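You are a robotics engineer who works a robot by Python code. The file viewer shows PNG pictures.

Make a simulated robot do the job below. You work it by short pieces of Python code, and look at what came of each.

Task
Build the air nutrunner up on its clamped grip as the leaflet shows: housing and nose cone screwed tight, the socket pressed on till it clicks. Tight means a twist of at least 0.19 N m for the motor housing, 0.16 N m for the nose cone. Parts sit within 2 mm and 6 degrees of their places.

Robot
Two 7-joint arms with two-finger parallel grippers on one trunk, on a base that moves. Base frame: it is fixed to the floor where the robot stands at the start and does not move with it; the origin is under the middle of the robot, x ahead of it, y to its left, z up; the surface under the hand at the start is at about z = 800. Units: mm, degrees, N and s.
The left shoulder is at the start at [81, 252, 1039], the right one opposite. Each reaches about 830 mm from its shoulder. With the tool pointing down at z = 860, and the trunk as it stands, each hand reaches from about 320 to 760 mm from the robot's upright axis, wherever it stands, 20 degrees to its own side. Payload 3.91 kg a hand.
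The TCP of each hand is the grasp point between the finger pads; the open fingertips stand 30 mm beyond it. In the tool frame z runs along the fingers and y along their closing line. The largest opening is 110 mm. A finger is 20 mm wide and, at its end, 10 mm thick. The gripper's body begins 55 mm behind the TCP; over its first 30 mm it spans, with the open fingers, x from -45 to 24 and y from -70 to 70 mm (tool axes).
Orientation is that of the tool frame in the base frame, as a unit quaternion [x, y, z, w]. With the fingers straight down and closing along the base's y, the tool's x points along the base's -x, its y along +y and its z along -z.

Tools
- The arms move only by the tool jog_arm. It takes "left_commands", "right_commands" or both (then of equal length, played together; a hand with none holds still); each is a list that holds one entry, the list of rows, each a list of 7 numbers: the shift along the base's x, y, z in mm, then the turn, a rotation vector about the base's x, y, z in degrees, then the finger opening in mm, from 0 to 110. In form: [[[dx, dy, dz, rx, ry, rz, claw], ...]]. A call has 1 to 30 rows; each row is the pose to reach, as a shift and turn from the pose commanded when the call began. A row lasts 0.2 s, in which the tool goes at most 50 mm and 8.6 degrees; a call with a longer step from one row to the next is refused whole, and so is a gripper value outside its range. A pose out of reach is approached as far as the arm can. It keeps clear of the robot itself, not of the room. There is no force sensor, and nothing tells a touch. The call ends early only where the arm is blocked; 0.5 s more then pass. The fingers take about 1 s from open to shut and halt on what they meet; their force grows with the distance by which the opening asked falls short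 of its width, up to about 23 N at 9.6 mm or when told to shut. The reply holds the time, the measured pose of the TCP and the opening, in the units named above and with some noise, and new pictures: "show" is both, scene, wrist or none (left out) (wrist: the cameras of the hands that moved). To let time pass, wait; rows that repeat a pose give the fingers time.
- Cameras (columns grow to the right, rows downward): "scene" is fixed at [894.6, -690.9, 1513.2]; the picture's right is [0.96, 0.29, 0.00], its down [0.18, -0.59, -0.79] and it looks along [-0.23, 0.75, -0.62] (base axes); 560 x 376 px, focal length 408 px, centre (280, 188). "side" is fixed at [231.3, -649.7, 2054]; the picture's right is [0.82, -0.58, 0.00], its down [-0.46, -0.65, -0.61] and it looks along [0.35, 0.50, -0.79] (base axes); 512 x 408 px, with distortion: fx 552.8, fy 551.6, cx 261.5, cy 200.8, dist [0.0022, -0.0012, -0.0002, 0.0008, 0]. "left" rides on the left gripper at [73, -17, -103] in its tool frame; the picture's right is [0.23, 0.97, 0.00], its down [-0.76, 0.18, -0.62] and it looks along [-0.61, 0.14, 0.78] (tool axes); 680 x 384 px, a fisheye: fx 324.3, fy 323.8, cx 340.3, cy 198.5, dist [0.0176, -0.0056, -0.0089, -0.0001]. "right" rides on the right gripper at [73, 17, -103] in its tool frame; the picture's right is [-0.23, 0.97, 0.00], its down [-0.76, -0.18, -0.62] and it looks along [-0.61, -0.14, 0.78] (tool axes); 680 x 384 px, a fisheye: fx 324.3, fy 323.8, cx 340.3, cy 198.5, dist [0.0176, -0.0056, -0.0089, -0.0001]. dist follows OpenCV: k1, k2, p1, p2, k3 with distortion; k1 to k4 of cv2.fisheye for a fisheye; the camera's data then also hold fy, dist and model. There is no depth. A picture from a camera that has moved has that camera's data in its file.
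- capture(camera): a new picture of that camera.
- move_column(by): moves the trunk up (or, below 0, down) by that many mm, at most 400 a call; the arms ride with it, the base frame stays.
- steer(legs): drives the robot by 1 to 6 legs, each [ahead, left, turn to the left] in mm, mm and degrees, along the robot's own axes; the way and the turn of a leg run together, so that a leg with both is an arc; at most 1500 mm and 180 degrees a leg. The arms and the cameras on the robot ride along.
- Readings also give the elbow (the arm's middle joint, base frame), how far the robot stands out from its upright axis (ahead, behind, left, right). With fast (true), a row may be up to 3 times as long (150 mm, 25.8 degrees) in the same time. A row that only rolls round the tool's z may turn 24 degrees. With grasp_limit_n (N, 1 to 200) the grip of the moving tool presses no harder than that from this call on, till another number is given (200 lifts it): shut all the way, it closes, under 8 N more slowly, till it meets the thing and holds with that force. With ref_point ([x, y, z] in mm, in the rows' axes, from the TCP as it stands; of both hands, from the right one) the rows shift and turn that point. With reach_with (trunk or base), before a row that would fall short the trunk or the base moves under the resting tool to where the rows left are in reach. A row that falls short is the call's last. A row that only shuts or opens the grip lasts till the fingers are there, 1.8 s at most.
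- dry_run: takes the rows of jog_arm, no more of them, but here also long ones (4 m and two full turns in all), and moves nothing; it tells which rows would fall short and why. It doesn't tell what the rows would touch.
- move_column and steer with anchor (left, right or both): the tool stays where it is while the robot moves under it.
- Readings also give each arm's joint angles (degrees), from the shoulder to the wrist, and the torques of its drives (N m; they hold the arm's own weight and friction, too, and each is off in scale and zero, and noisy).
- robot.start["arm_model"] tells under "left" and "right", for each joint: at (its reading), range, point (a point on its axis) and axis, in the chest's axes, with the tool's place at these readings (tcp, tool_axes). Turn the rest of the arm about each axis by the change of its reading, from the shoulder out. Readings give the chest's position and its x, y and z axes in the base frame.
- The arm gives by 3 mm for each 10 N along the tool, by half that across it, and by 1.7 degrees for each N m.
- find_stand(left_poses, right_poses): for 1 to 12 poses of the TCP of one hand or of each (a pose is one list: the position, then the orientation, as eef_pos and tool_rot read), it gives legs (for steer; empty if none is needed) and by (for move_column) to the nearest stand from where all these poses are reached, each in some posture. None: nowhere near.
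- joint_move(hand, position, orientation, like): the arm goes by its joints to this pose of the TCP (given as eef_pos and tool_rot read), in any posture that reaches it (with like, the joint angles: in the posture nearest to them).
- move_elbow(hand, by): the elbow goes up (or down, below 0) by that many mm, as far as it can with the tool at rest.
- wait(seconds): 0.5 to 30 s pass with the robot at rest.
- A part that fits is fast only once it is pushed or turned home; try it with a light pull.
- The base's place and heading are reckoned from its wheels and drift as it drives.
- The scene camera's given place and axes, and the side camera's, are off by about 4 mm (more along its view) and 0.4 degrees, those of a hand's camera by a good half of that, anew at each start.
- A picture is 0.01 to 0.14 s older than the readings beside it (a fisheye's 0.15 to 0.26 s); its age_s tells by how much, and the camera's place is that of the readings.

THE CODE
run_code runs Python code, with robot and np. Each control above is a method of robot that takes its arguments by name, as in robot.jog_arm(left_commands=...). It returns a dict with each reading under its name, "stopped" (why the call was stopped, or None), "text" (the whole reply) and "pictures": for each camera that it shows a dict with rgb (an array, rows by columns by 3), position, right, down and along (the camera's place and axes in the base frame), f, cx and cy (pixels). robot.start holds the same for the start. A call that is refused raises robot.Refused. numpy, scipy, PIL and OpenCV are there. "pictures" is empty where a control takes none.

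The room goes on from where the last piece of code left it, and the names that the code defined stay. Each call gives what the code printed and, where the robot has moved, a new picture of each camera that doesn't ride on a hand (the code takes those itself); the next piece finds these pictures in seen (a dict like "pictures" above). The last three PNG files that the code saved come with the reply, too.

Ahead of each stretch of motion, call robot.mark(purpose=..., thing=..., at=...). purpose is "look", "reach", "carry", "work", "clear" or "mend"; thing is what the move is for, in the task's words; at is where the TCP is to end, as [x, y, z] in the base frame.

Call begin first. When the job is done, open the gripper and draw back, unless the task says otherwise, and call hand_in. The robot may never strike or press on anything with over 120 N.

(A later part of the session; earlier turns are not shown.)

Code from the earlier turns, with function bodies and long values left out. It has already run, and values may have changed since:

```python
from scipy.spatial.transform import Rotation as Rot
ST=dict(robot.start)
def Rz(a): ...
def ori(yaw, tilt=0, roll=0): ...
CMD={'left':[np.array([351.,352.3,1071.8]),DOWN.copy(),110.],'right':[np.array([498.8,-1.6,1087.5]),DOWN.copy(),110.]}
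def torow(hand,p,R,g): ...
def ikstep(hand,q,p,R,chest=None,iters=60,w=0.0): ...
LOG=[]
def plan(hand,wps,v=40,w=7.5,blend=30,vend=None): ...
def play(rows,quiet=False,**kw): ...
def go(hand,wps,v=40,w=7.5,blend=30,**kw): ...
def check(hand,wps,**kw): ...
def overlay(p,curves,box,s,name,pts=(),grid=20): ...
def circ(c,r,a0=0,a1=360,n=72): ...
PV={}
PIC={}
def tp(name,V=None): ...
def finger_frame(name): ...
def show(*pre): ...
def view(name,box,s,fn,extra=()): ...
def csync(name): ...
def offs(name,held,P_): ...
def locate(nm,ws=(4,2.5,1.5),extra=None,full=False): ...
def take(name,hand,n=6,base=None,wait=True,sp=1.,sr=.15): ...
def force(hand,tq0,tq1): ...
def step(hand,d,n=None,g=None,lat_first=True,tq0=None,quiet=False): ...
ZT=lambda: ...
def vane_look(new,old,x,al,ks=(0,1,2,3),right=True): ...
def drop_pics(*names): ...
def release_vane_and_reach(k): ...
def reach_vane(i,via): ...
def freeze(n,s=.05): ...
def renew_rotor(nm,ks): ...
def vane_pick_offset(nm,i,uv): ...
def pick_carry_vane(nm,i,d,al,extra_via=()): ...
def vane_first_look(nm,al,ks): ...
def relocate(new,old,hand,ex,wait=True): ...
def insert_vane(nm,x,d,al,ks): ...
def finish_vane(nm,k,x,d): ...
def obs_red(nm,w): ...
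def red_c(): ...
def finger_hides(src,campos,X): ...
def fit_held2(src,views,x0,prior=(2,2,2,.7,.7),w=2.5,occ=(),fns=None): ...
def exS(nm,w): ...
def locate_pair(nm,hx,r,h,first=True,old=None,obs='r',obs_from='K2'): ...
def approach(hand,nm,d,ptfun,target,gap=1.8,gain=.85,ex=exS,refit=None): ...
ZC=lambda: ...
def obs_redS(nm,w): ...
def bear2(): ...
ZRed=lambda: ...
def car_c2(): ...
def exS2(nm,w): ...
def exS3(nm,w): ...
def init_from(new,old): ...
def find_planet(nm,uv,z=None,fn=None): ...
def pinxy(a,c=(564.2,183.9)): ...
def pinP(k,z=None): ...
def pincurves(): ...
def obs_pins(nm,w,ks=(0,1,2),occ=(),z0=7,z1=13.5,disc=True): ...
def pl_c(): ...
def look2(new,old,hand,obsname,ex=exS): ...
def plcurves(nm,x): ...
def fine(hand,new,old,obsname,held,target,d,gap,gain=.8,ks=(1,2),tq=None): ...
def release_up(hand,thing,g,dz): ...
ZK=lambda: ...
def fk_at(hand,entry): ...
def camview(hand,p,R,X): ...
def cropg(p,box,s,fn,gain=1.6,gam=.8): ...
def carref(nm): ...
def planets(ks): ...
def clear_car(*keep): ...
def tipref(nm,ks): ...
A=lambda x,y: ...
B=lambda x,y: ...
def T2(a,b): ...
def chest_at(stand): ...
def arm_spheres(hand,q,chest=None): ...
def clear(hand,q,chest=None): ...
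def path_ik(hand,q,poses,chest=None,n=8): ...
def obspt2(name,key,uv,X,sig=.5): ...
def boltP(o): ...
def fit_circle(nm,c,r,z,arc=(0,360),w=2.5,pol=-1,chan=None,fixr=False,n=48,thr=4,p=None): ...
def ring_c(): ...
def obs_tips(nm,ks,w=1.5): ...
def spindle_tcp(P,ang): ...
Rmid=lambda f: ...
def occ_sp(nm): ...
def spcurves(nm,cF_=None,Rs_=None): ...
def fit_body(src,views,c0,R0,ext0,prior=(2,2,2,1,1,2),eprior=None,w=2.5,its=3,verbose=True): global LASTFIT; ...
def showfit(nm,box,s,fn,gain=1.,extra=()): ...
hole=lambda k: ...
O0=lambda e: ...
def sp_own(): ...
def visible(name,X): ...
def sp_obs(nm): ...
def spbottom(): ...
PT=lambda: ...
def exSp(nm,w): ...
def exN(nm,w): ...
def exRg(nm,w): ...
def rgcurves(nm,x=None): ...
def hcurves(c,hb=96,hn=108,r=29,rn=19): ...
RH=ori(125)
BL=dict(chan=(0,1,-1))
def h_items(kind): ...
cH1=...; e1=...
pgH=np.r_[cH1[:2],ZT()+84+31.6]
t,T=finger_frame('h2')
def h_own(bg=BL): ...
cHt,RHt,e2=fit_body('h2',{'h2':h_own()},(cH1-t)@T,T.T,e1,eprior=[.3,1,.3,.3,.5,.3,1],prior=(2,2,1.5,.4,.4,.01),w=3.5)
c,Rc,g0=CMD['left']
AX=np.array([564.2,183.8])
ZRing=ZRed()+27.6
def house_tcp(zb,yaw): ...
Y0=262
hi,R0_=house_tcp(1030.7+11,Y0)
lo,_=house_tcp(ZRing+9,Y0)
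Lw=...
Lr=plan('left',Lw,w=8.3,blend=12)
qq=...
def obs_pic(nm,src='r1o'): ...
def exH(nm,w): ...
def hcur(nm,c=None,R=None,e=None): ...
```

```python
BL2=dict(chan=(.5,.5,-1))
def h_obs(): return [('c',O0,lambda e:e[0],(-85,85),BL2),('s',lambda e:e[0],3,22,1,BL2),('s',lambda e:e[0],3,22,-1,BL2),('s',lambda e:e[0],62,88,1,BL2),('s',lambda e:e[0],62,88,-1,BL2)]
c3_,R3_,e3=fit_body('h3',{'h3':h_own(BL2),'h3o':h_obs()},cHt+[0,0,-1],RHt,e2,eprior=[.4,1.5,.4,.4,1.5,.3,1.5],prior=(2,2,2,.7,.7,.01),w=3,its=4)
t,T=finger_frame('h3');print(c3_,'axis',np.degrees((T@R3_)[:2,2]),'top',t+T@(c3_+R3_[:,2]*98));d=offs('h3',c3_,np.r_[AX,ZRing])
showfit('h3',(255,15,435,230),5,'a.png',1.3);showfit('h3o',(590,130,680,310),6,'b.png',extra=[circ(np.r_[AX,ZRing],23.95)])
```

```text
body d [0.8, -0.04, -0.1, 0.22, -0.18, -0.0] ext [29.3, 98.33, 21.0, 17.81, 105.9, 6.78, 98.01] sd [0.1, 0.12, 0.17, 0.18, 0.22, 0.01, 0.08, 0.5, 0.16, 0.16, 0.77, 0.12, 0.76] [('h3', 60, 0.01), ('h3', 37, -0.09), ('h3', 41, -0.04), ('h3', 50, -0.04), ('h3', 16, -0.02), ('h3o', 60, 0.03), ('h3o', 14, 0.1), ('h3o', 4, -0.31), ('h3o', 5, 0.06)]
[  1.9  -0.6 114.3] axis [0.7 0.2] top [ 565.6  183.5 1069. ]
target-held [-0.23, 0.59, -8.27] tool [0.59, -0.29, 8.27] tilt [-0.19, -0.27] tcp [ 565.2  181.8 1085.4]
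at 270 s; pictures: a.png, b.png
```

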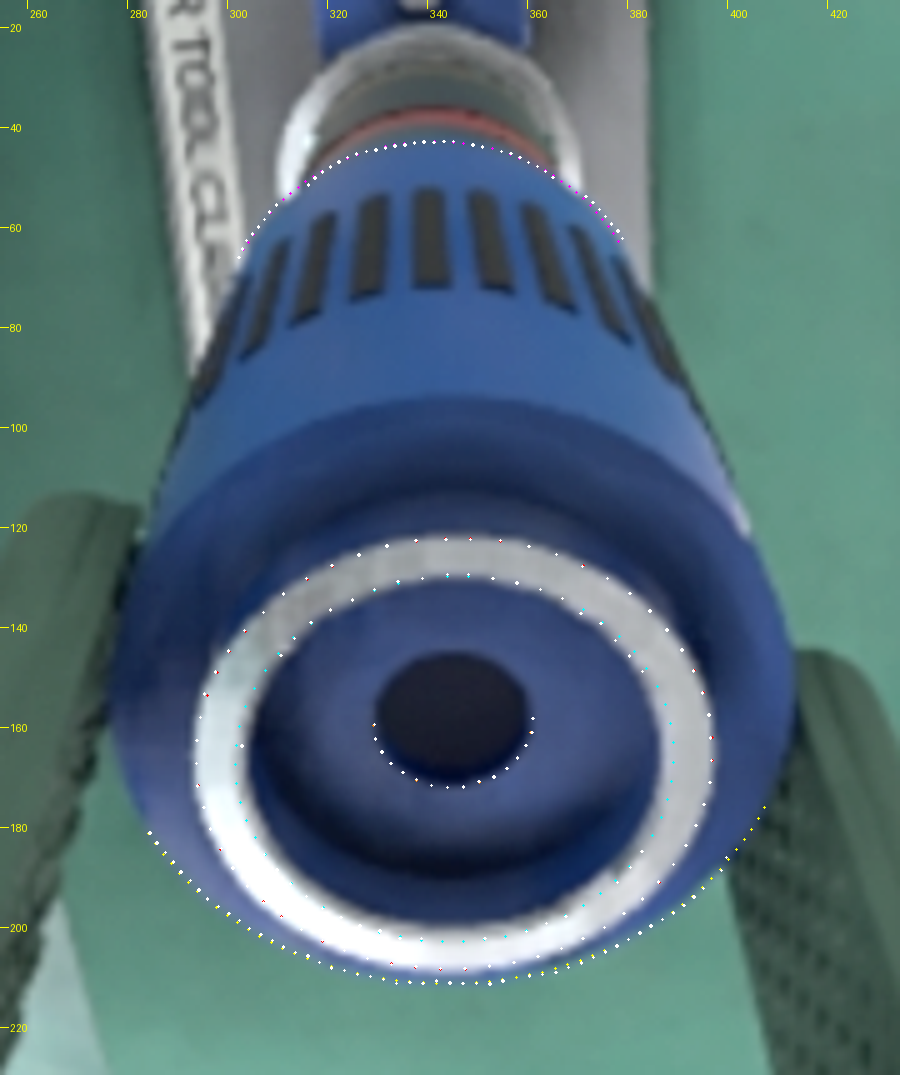

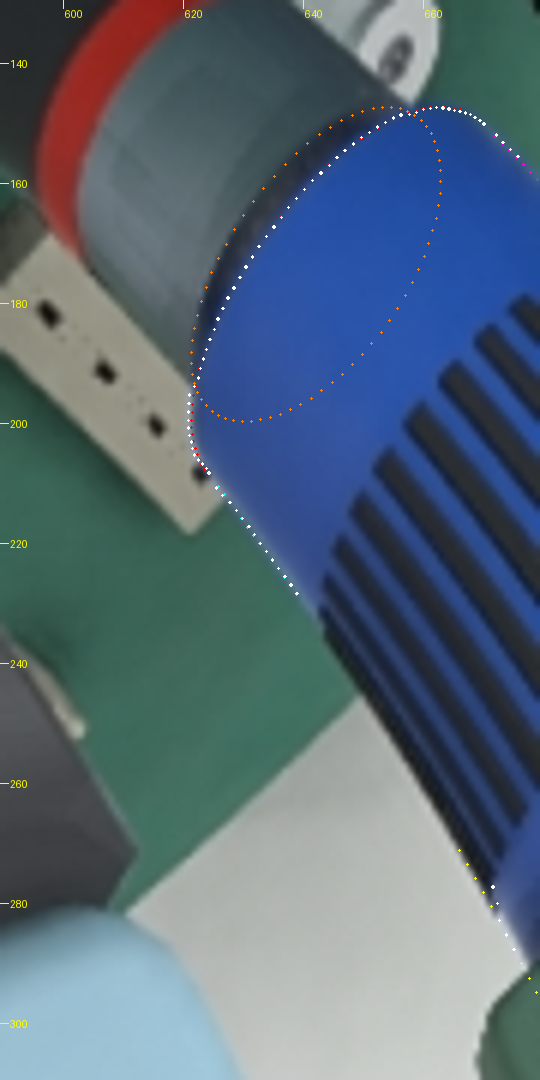

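```python
cHt,RHt,e2=c3_,Rot.from_matrix(np.array([R3_,R3_,RHt])).mean().as_matrix(),e3
def upright(T,Rb,f=1.):
    a=(T@Rb)[:,2];v=np.cross(a,[0,0,1]);return Rot.from_rotvec(v*f).as_matrix()@T
csync('h3');tq=PIC['h3']['tq']
Rn=upright(T,RHt);tgt=np.r_[AX,ZRing+2.2]-Rn@cHt;print(tgt-CMD['left'][0])
go('left',[(tgt,Rn,None)],v=3)
def lookH(nm,old,fit=True):
    relocate(nm,old,'left',exH);obs_pic(nm+'o')
    c,R,e=fit_body(nm,{nm:h_own(BL2),nm+'o':h_obs()},cHt,RHt,e2,eprior=[.05]*7,prior=(2,2,2,.7,.7,.01),w=2.5,its=3)
    t,T=finger_frame(nm);print('bottom',(t+T@c-np.r_[AX,0]).round(2).tolist(),'top',(t+T@(c+R[:,2]*98)-np.r_[AX,0]).round(2).tolist(),'held-model bottom',(t+T@cHt-np.r_[AX,0]).round(2).tolist());return c,R
c4,R4=lookH('h4','h3')
showfit('h4o',(580,120,680,300),6,'b.png',extra=[circ(np.r_[AX,ZRing],23.95)])
```

```text
[-1.4  0.3 -6.1]
left t 270.6 pos [ 565.4  179.  1078.4] meas-cmd [1.66, -3.08, -0.9] drot [0.05, -0.4, 0.15] open 58.1 q [159.0, 17.0, -88.0, 104.0, -55.0, 93.0, 150.0]
vision [-0.31  0.17 -5.75] fk [-0.02  0.34 -5.25] read [-0.9  0.6 -4.6] cam [-2.  -1.4 -5.4] cmd [-0.27 -0.36 -7.71]
body d [0.14, -0.12, 0.38, 0.1, -0.02, -0.0] ext [29.28, 98.29, 20.93, 17.79, 105.91, 6.77, 98.01] sd [0.1, 0.1, 0.1, 0.07, 0.07, 0.01, 0.05, 0.09, 0.06, 0.05, 0.05, 0.04, 0.05] [('h4', 60, 0.04), ('h4', 37, -0.01), ('h4', 47, -0.03), ('h4', 50, 0.12), ('h4', 17, -0.0), ('h4o', 58, 0.13), ('h4o', 14, 0.11), ('h4o', 9, -0.32), ('h4o', 3, 1.04)]
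bottom [1.66, 0.58, 965.7] top [1.32, 0.26, 1063.7] held-model bottom [1.68, 0.39, 965.31]
at 271 s; pictures: scene, side, b.png
```

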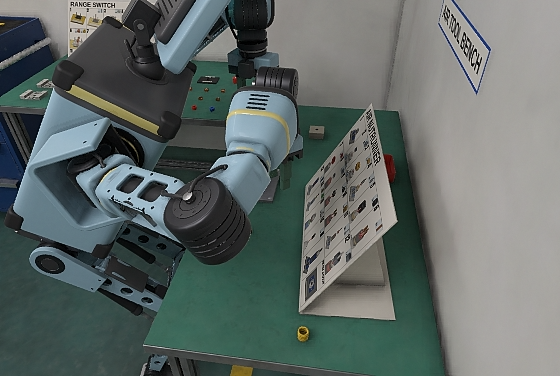

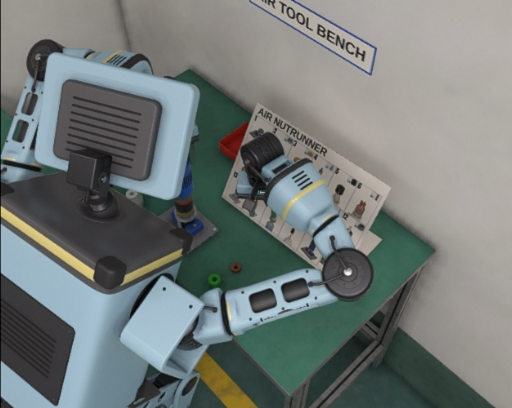

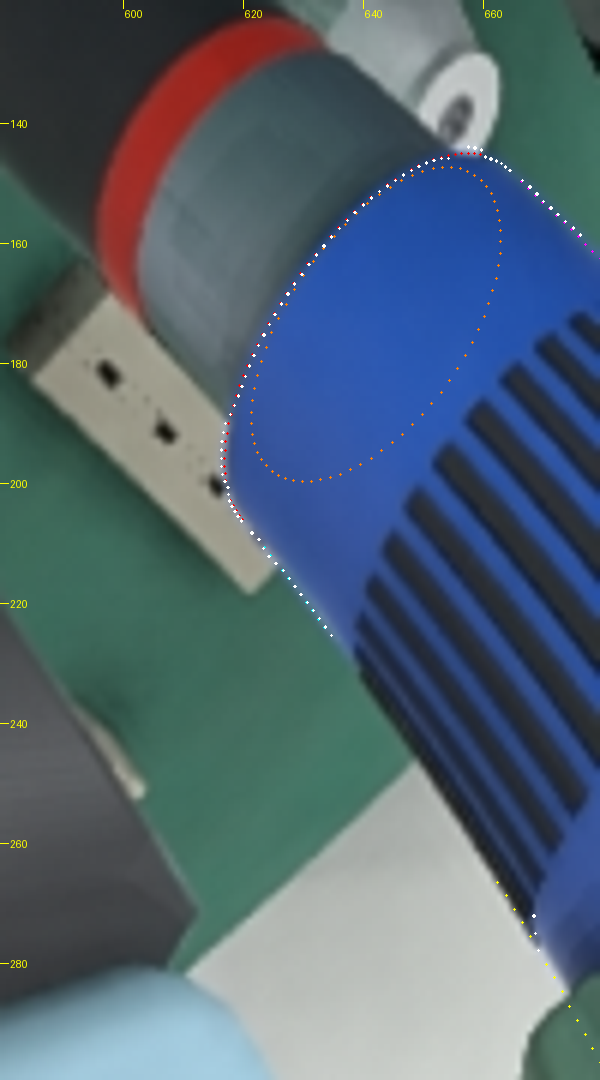

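```python
cHt=(cHt+c4)/2
m,F=step('left',[-1.35,-.42,-1.2],tq0=tq,n=2)
c5,R5=lookH('h5','h4')
showfit('h5o',(580,120,680,300),6,'b.png',extra=[circ(np.r_[AX,ZRing],23.95)])
```

```text
asked [-1.35, -0.42, -1.2] moved [-2.2, -0.33, -1.75] force [ 0.9 -1.5  0. ]
vision [-1.93 -0.64 -0.75] fk [-2.22 -0.33 -1.75] read [-0.9  0.3 -0.7] cam [-2.5 -0.8 -0.5] cmd [-1.35 -0.42 -1.2 ]
body d [-0.19, -0.01, -0.25, 0.01, 0.0, -0.0] ext [29.32, 98.32, 21.0, 17.82, 105.91, 6.77, 98.01] sd [0.09, 0.08, 0.09, 0.06, 0.07, 0.01, 0.04, 0.05, 0.04, 0.04, 0.05, 0.04, 0.05] [('h5', 60, -0.0), ('h5', 38, -0.11), ('h5', 41, -0.14), ('h5', 51, 0.05), ('h5', 17, 0.01), ('h5o', 57, 0.04), ('h5o', 14, 0.15), ('h5o', 9, -0.07), ('h5o', 4, 0.33)]
bottom [-0.01, -0.23, 964.5] top [-0.56, -0.67, 1062.5] held-model bottom [-0.16, -0.12, 964.76]
at 272 s; pictures: scene, side, b.png
```

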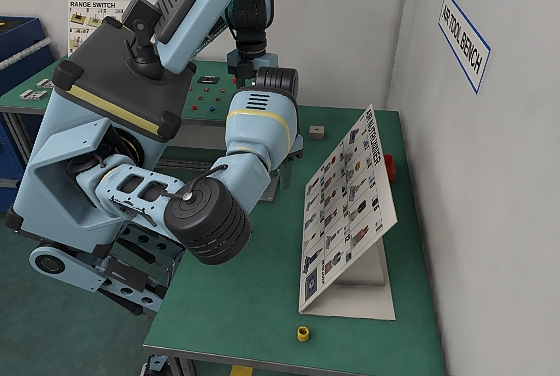

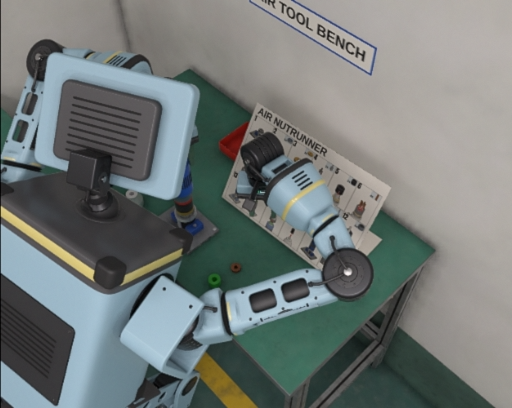

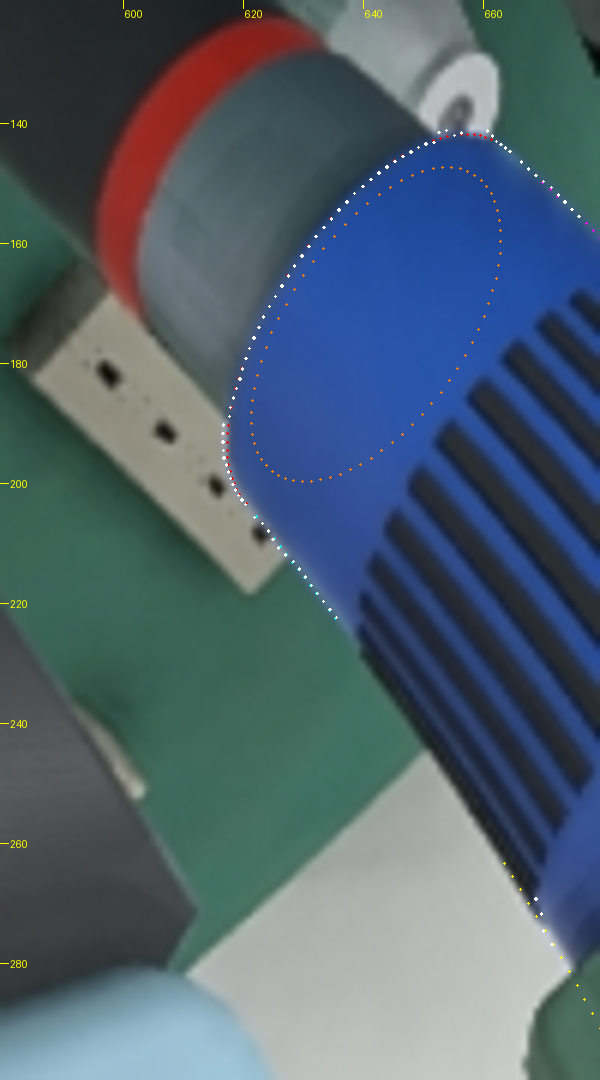

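```python
tq=PIC['h5']['tq']
m,F=step('left',[.05,.1,-7],tq0=tq,n=3)
if F[2]<3 and abs(m[2]+7)<1.6: m,F=step('left',[.1,.1,-14],tq0=tq,n=4,lat_first=False)
c6,R6=lookH('h6','h5')
showfit('h6o',(560,100,680,290),5,'b.png');showfit('h6',(255,15,435,230),5,'a.png',1.4)
```

```text
asked [0.05, 0.1, -7.0] moved [0.81, 0.93, -7.79] force [0.  0.3 0.4]
asked [0.1, 0.1, -14.0] moved [-0.78, 0.73, -13.48] force [ 1.9 -1.3 -1. ]
vision [  0.1    1.72 -21.44] fk [  0.36   1.28 -20.47] read [  0.1   1.3 -21.4] cam [  0.7   3.  -21.7] cmd [  0.15   0.2  -21.  ]
body d [-0.26, -0.28, 0.01, -0.07, 0.13, -0.0] ext [29.24, 98.29, 20.97, 17.8, 105.91, 6.77, 98.01] sd [0.1, 0.12, 0.1, 0.09, 0.07, 0.01, 0.07, 0.12, 0.05, 0.04, 0.05, 0.04, 0.05] [('h6', 60, 0.03), ('h6', 42, -0.08), ('h6', 44, 0.09), ('h6', 51, 0.12), ('h6', 17, -0.01), ('h6o', 48, 0.07), ('h6o', 14, -0.01), ('h6o', 6, -0.76), ('h6o', 3, 0.74)]
bottom [0.3, 1.44, 943.32] top [-0.49, 1.2, 1041.32] held-model bottom [-0.08, 1.42, 943.31]
at 275 s; pictures: scene, side, b.png, a.png
```

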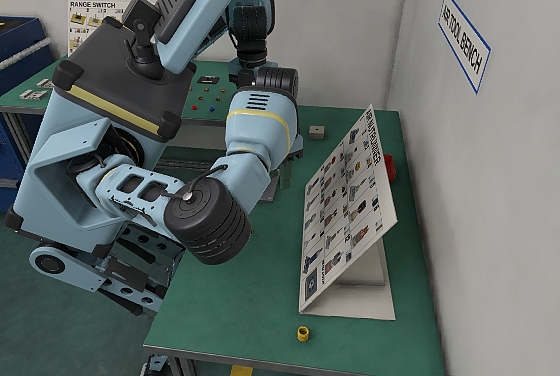

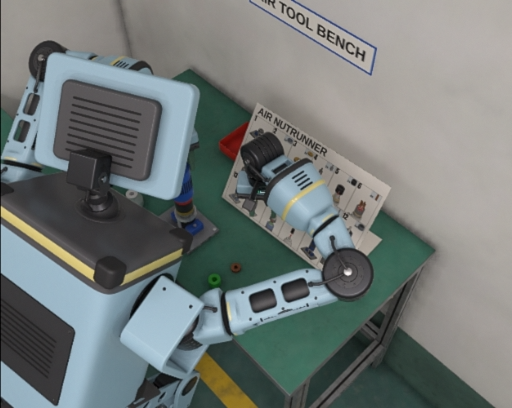

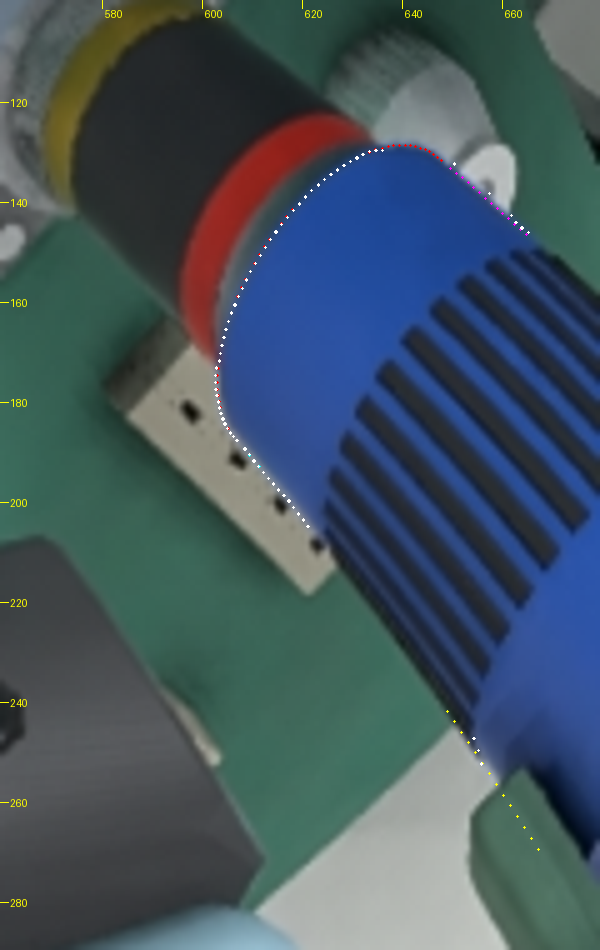

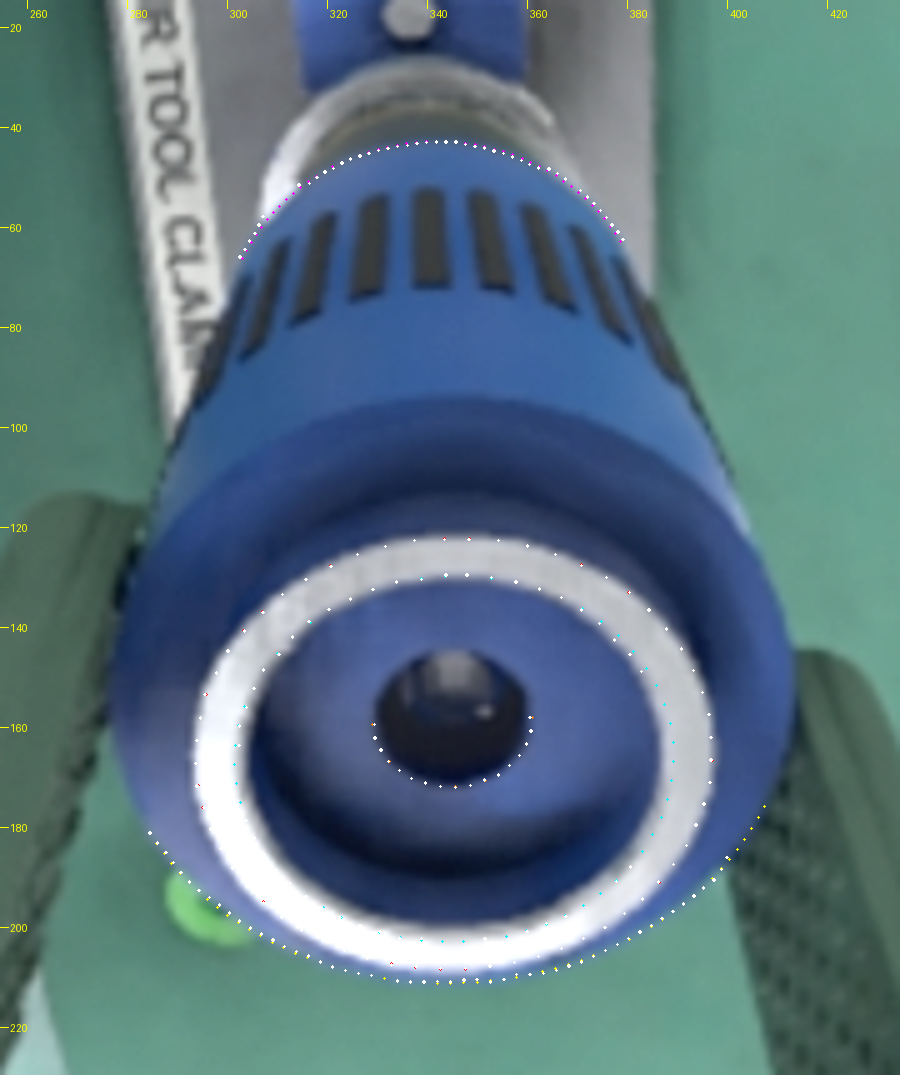

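```python
tq=PIC['h6']['tq']
m,F=step('left',[0,-1.15,-6],tq0=tq,n=3)
c7,R7=lookH('h7','h6')
showfit('h7o',(560,100,680,290),5,'b.png');showfit('h7',(255,15,435,230),5,'a.png',1.4)
```

```text
asked [0.0, -1.15, -6.0] moved [-0.03, -2.0, -6.49] force [-0.1 -1.3  0.8]
vision [-0.26 -1.82 -6.11] fk [ 0.12 -1.47 -6.26] read [-0.1 -1.2 -7.6] cam [-0.9 -2.9 -5.5] cmd [ 0.   -1.15 -6.  ]
body d [-0.51, 0.22, 0.16, 0.23, 0.3, -0.0] ext [29.61, 97.44, 20.91, 17.74, 105.9, 6.76, 98.0] sd [0.09, 0.13, 0.17, 0.1, 0.08, 0.01, 0.09, 0.24, 0.06, 0.07, 0.05, 0.05, 0.05] [('h7', 60, 0.04), ('h7', 44, -0.0), ('h7', 44, 0.08), ('h7', 49, -0.03), ('h7', 17, 0.04), ('h7o', 57, 0.09), ('h7o', 14, 0.03), ('h7o', 8, -0.38), ('h7o', 3, 0.88)]
bottom [-0.04, -1.01, 937.36] top [-0.76, -0.59, 1035.36] held-model bottom [-0.26, -0.49, 937.2]
at 276 s; pictures: scene, side, b.png, a.png
```

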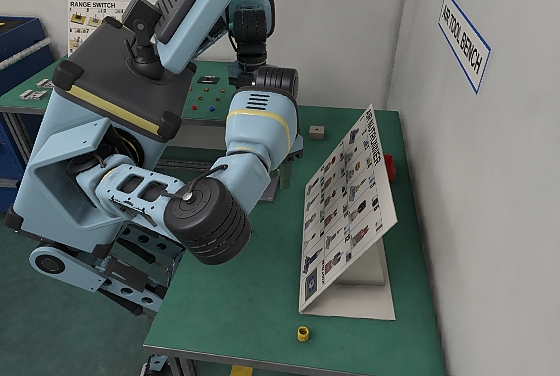

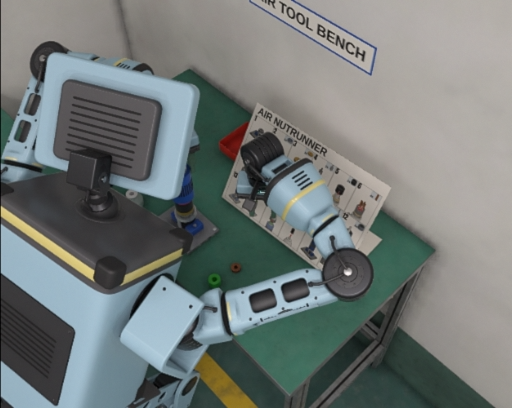

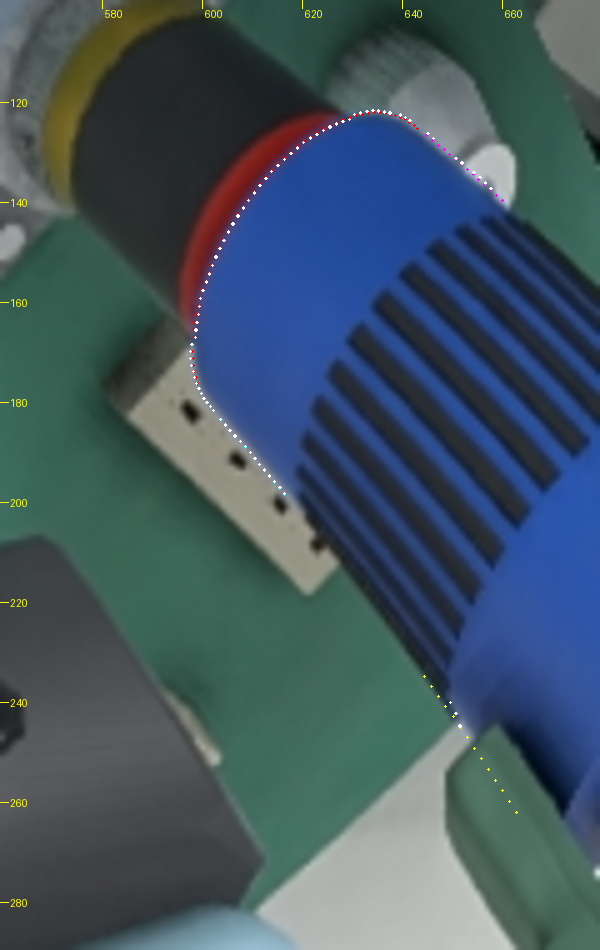

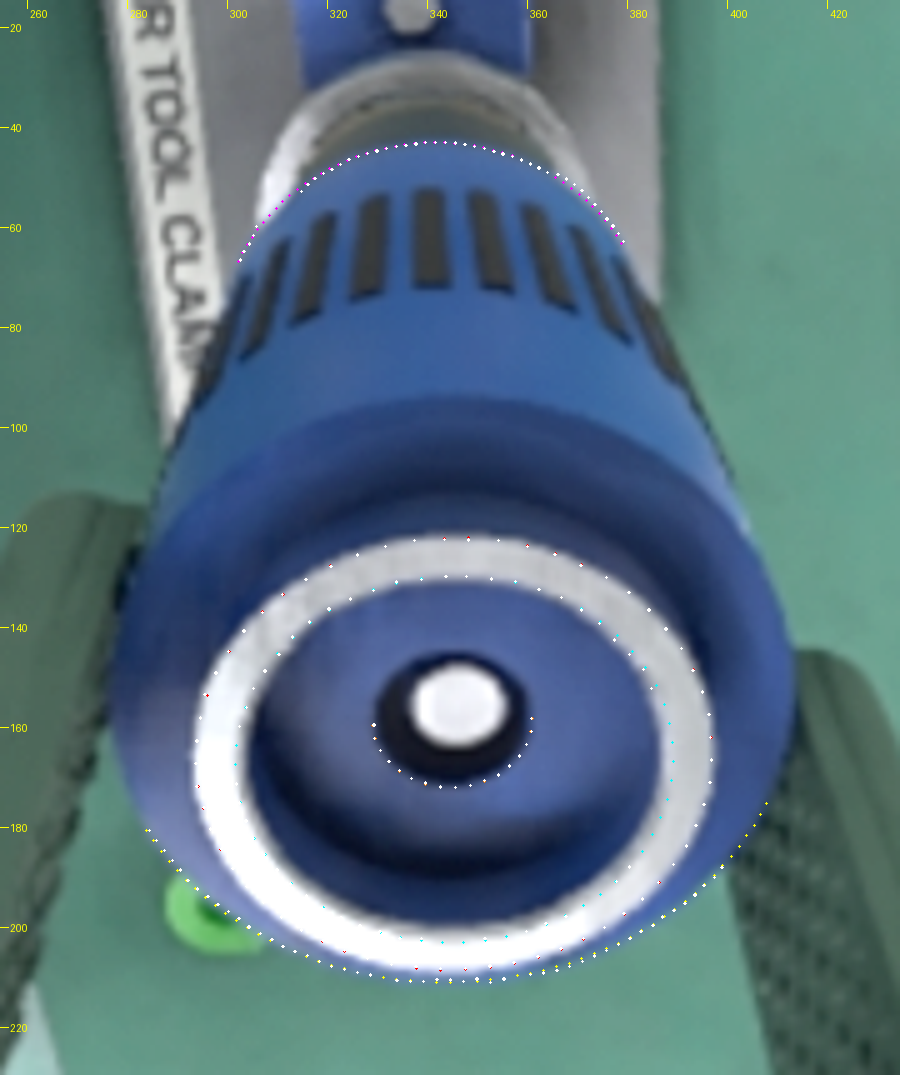

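```python
tq=PIC['h7']['tq']
m,F=step('left',[.15,.3,-6],tq0=tq,n=3)
if F[2]<3 and abs(m[2]+6)<1.6: m,F=step('left',[0,-.1,-14],tq0=tq,n=4,lat_first=False)
if F[2]<3 and abs(m[2]+14)<1.6: m,F=step('left',[0,-.3,-24],tq0=np.array(ST['left_joint torques']),n=5,lat_first=False)
c8,R8=lookH('h8','h7')
showfit('h8o',(530,70,680,260),5,'b.png');showfit('h8',(255,15,435,260),4,'a.png',1.4)
```

```text
asked [0.15, 0.3, -6.0] moved [-0.42, -0.52, -6.59] force [ 0.9 -0.2  0.5]
asked [0.0, -0.1, -14.0] moved [0.23, 0.77, -13.42] force [1.4 0.  0.6]
asked [0.0, -0.3, -24.0] moved [0.03, -0.85, -24.44] force [ 0.9 -0.2 -1.4]
vision [  0.47  -0.01 -44.09] fk [ -0.36  -0.38 -44.44] read [ -1.2  -0.4 -43.1] cam [  1.2   0.3 -44.9] cmd [  0.15  -0.1  -44.  ]
body d [-0.01, -0.06, -0.22, -0.04, -0.08, -0.0] ext [29.24, 98.3, 21.01, 17.82, 105.92, 6.78, 98.01] sd [0.1, 0.08, 0.12, 0.06, 0.07, 0.01, 0.05, 0.08, 0.04, 0.04, 0.05, 0.05, 0.05] [('h8', 55, -0.01), ('h8', 40, -0.07), ('h8', 40, -0.0), ('h8', 40, 0.18), ('h8', 5, -0.08), ('h8o', 60, 0.05), ('h8o', 14, 0.09), ('h8o', 14, -0.01), ('h8o', 3, 1.46), ('h8o', 13, -0.72)]
bottom [-0.03, -0.5, 892.89] top [-0.35, -0.82, 990.89] held-model bottom [-0.08, -0.54, 893.11]
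at 280 s; pictures: scene, side, b.png, a.png
```

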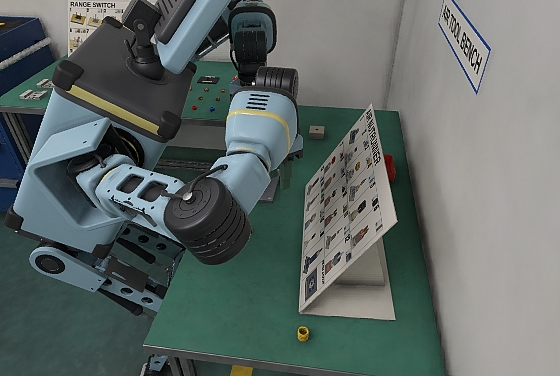

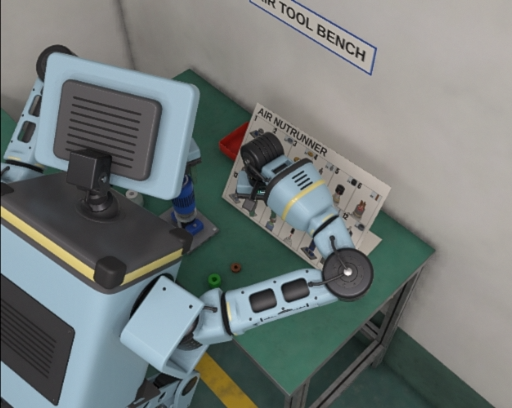

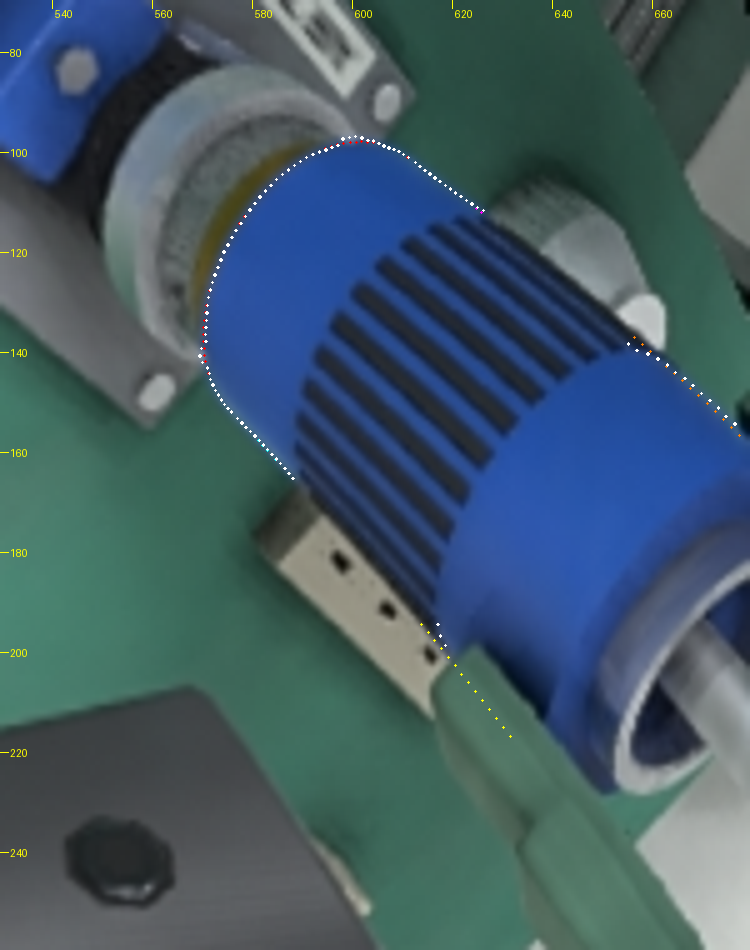

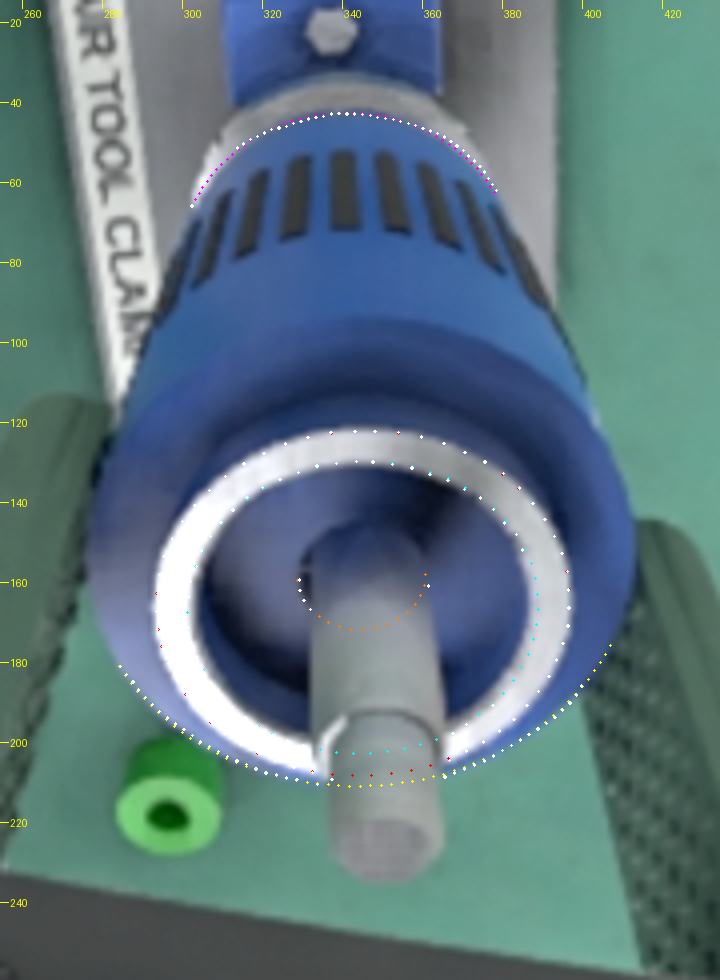

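```python
tq=PIC['h8']['tq'];zb=893.0
for dz,lat in [(-10.5,(.05,.4)),(-3.5,(0,0)),(-3,(0,0)),(-2.5,(0,0)),(-2.5,(0,0)),(-2,(0,0))]:
    m,F=step('left',[*lat,dz],tq0=tq,n=3 if dz<-5 else 2);zb+=dz;print('  cmd bottom',zb)
    if F[2]>2.5: break
c9,R9=lookH('h9','h8')
showfit('h9o',(530,70,680,240),6,'b.png');print(ST['left_joint torques'],ST["left joints allow a turn about the tool's z of"],ST['left_joint angles'])
```

```text
asked [0.05, 0.4, -10.5] moved [0.5, 0.34, -10.71] force [1.  0.9 1.5]
  cmd bottom 882.5
asked [0.0, 0.0, -3.5] moved [-0.33, 0.47, -3.86] force [0.6 0.5 0.4]
  cmd bottom 879.0
asked [0.0, 0.0, -3.0] moved [-0.3, -0.18, -2.6] force [-0.2  1.8  0.6]
  cmd bottom 876.0
asked [0.0, 0.0, -2.5] moved [0.89, 0.46, -0.81] force [1.  1.9 3.5]
  cmd bottom 873.5
vision [  0.13   0.38 -17.83] fk [  0.76   1.09 -17.98] read [  1.6   1.  -19. ] cam [ -0.7   1.  -18.3] cmd [  0.05   0.4  -19.5 ]
body d [-0.06, 0.33, -0.37, 0.26, -0.05, -0.0] ext [29.3, 98.07, 20.99, 17.82, 105.91, 6.82, 98.01] sd [0.1, 0.08, 0.17, 0.06, 0.07, 0.01, 0.04, 0.17, 0.04, 0.04, 0.05, 0.09, 0.05] [('h9', 53, 0.02), ('h9', 43, -0.07), ('h9', 49, 0.0), ('h9', 38, 0.06), ('h9', 7, -0.15), ('h9o', 60, -0.1), ('h9o', 14, 0.06), ('h9o', 14, -0.06), ('h9o', 9, 0.75)]
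bottom [-0.05, -0.06, 874.92] top [-0.12, -0.3, 972.92] held-model bottom [0.13, 0.22, 875.29]
[14.37, 0.93, 7.68, -3.22, 0.24, -0.05, -0.06] [330.0, -20.0] [152.1, 17.4, -94.3, 113.1, -63.7, 83.5, 154.8]
at 284 s; pictures: scene, side, b.png
```

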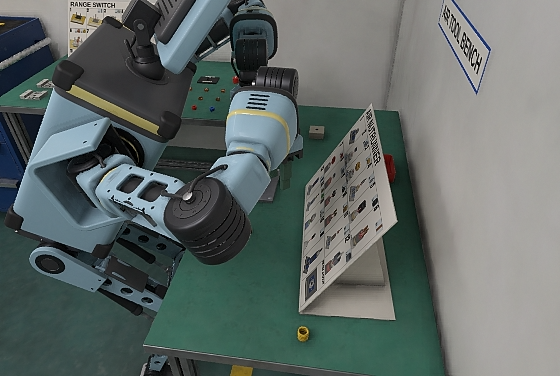

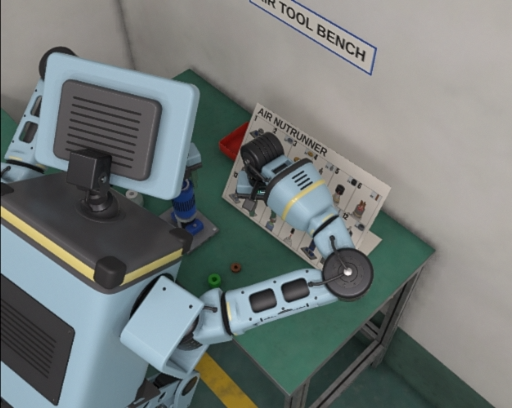

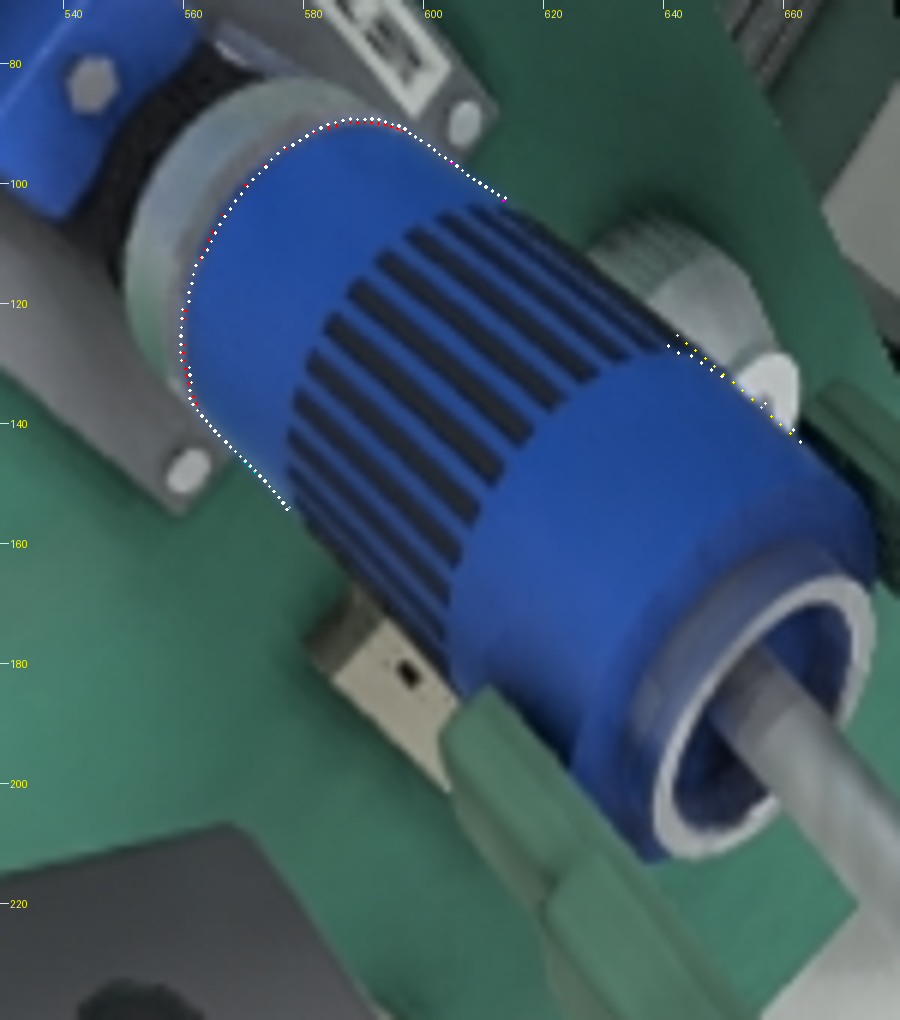

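```python
t7=np.array([e['left_joint torques'][6] for e in LOG[-40:]]);print(t7.mean().round(3),t7.std().round(3),t7[-15:])
csync('h9')
def screw_rows(hand,ang,dz,stepdeg=8.4,axis=None,g=None):
    c,R,g0=CMD[hand];axis=AX if axis is None else axis;n=int(np.ceil(abs(ang)/stepdeg));o=np.r_[axis,0]
    return [(o+Rz(-ang*(i+1)/n)@(c-o)+[0,0,dz*(i+1)/n],Rz(-ang*(i+1)/n)@R,g0 if g is None else g) for i in range(n)]
robot.mark(purpose='work',thing='motor housing',at=(CMD['left'][0]-[0,0,7]).round(1).tolist())
tq_free=PIC['h8']['tq']
play({'left':screw_rows('left',160,-1.1)})
print('force',force('left',tq_free,np.array(ST['left_joint torques'])),ST['left_joint torques'])
c10,R10=lookH('h10','h9');print(ST['left_joint torques'])
showfit('h10o',(530,70,680,240),6,'b.png');view('h10',(170,0,520,280),3,'a.png')
```

```text
-0.1 0.034 [-0.1 -0.1 -0.1 -0.1 -0.1 -0.1 -0.1 -0.1 -0.1 -0.1 -0.1 -0.1 -0.1 -0.1 -0.1]
left t 288.2 pos [566.  185.9 986.4] meas-cmd [1.77, -0.24, -1.91] drot [0.65, 0.28, 0.54] open 57.8 q [135.0, 16.0, -77.0, 112.0, -72.0, 101.0, 0.0]
force [6.5 7.8 3.2] [14.04, -1.85, 8.26, -1.54, 0.48, -0.99, -0.19]
vision [ 0.93  3.91 -1.01] fk [ 0.02  5.27 -0.14] read [ 0.9  5.8 -0.2] cam [  42.6 -138.1   -0.2] cmd [1.5  5.14 0.71]
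body d [0.3, -0.59, -0.58, -0.22, -0.18, -0.0] ext [29.31, 99.0, 20.98, 17.15, 105.9, 6.78, 98.01] sd [0.11, 0.14, 0.26, 0.08, 0.08, 0.01, 0.04, 0.19, 0.05, 0.09, 0.05, 0.05, 0.05] [('h10', 53, -0.01), ('h10', 49, 0.22), ('h10', 45, -0.17), ('h10', 24, -0.05), ('h10o', 60, -0.05), ('h10o', 14, 0.08), ('h10o', 14, -0.2), ('h10o', 7, 0.96), ('h10o', 8, 0.73)]
bottom [-0.05, -0.27, 873.67] top [0.15, -0.26, 971.67] held-model bottom [-0.09, 0.39, 874.26]
[14.32, -1.91, 8.12, -1.45, 0.49, -0.96, -0.17]
at 289 s; pictures: scene, side, b.png, a.png
```

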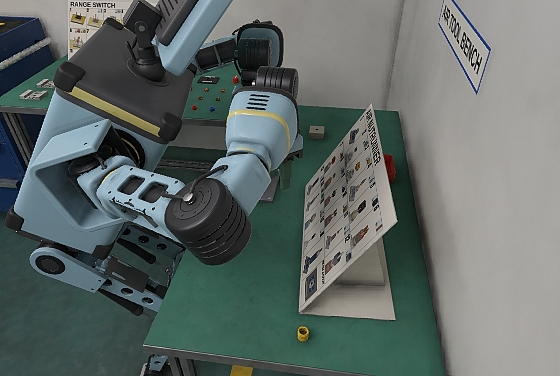

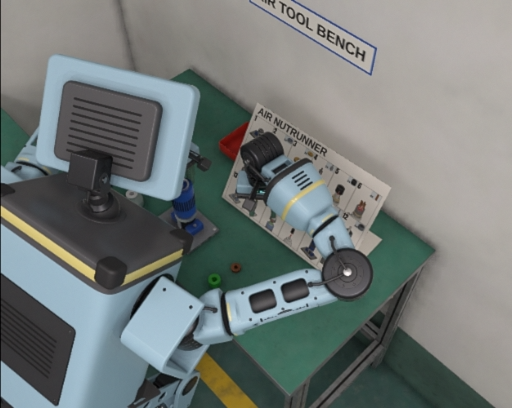

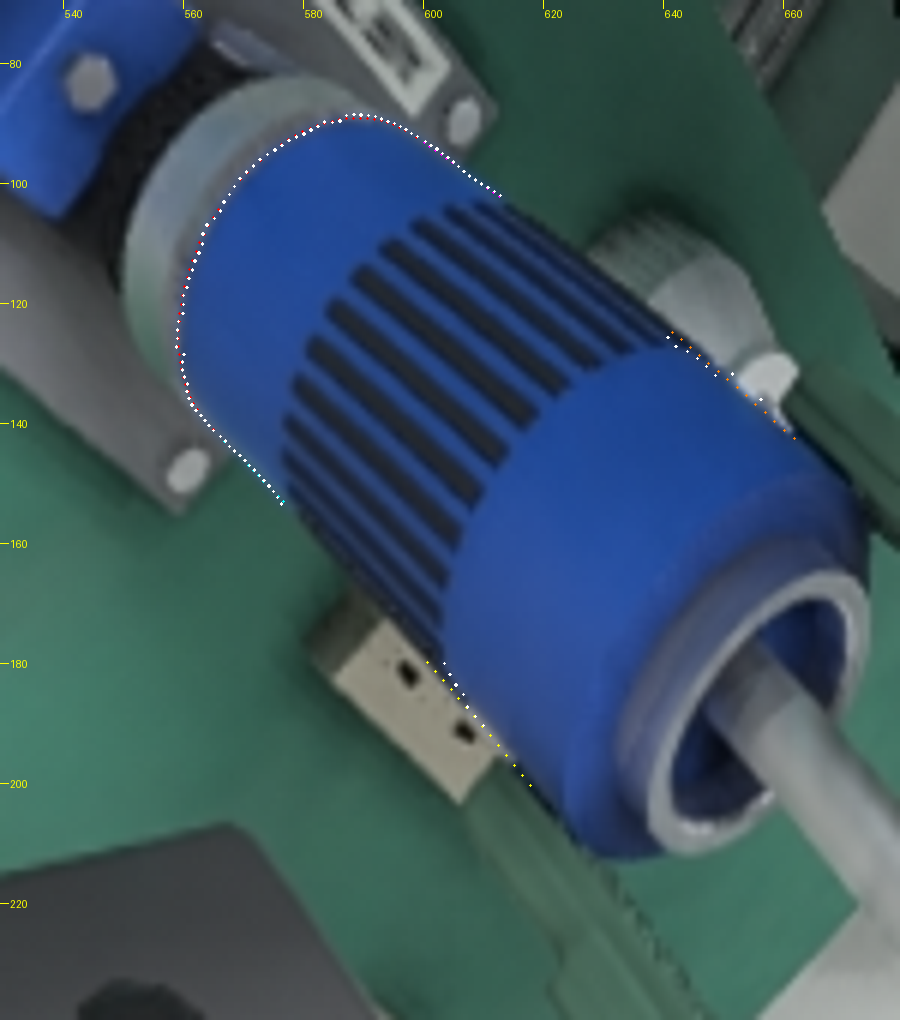

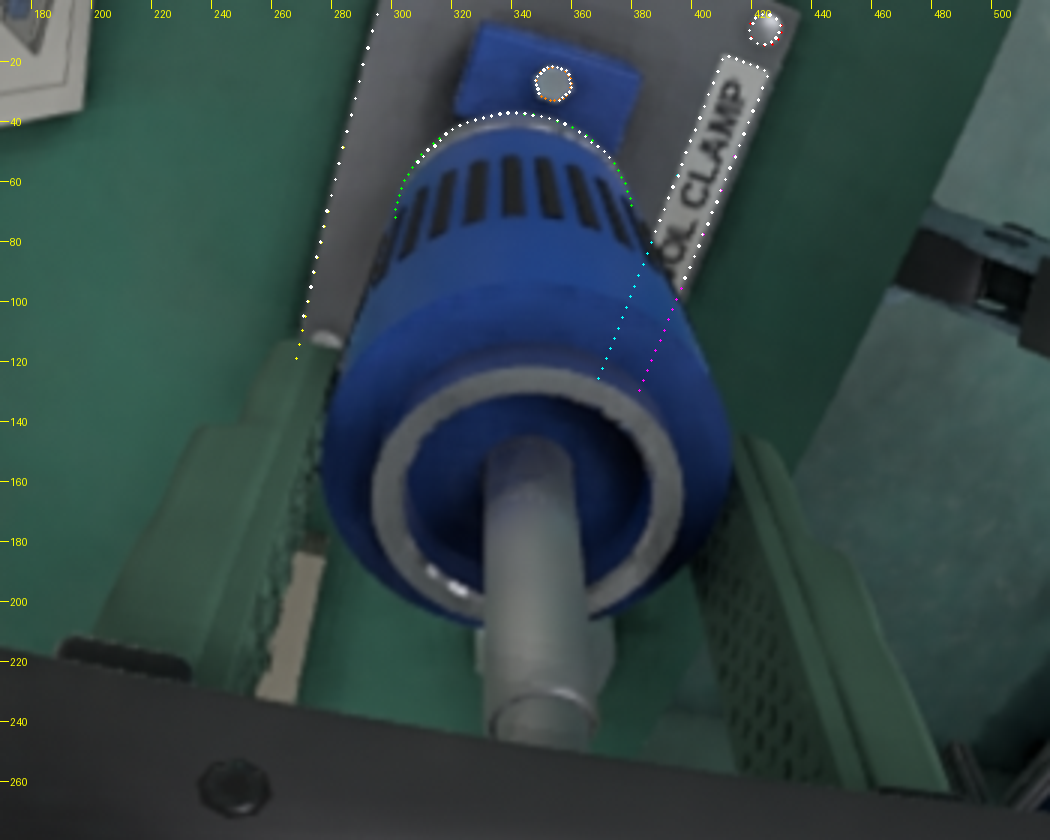

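```python
csync('h10');print(ST["left joints allow a turn about the tool's z of"],CMD['left'][0])
rows=screw_rows('left',160,-1.25)
r=robot.dry_run(left_commands=[[torow('left',*x) for x in rows]]);print(r['text'])
play({'left':rows});print(ST['left_joint torques'])
c11,R11=lookH('h11','h10');print(ST['left_joint torques'],ST["left joints allow a turn about the tool's z of"],finger_frame('h11')[0])
showfit('h11o',(530,70,680,240),6,'b.png');view('h11',(170,0,520,280),3,'a.png')
```

```text
[170.0, -190.0] [564.3 185.5 988.4]
every row is in reach
left t 293.1 pos [566.6 179.3 985.6] meas-cmd [1.9, -2.85, -1.55] drot [0.28, -0.02, 0.19] open 57.8 q [133.0, 16.0, -75.0, 113.0, -76.0, 102.0, -158.0]
[13.6, -1.22, 6.9, -0.39, 0.88, 0.01, -0.06]
vision [ 0.22 -3.23 -0.82] fk [ 1.88 -6.65 -1.18] read [ 0.6 -6.6 -0.8] cam [-86.2 115.2  -2.1] cmd [ 0.47 -3.99 -1.16]
body d [-0.1, -0.01, -0.28, -0.0, -0.12, 0.0] ext [29.32, 98.31, 21.0, 17.68, 105.9, 6.78, 98.01] sd [0.08, 0.1, 0.13, 0.07, 0.07, 0.01, 0.04, 0.05, 0.04, 0.08, 0.05, 0.05, 0.05] [('h11', 53, 0.01), ('h11', 34, 0.04), ('h11', 38, 0.03), ('h11', 32, 0.05), ('h11o', 60, 0.01), ('h11o', 14, -0.06), ('h11o', 14, 0.01), ('h11o', 14, -0.23), ('h11o', 3, 1.38)]
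bottom [0.16, -0.13, 873.16] top [-0.13, 0.11, 971.16] held-model bottom [0.07, -0.14, 873.44]
[13.87, -1.49, 7.13, -0.23, 0.89, -0.03, -0.15] [10.0, -340.0] [564.5 182.3 987.6]
at 294 s; pictures: scene, side, b.png, a.png
```

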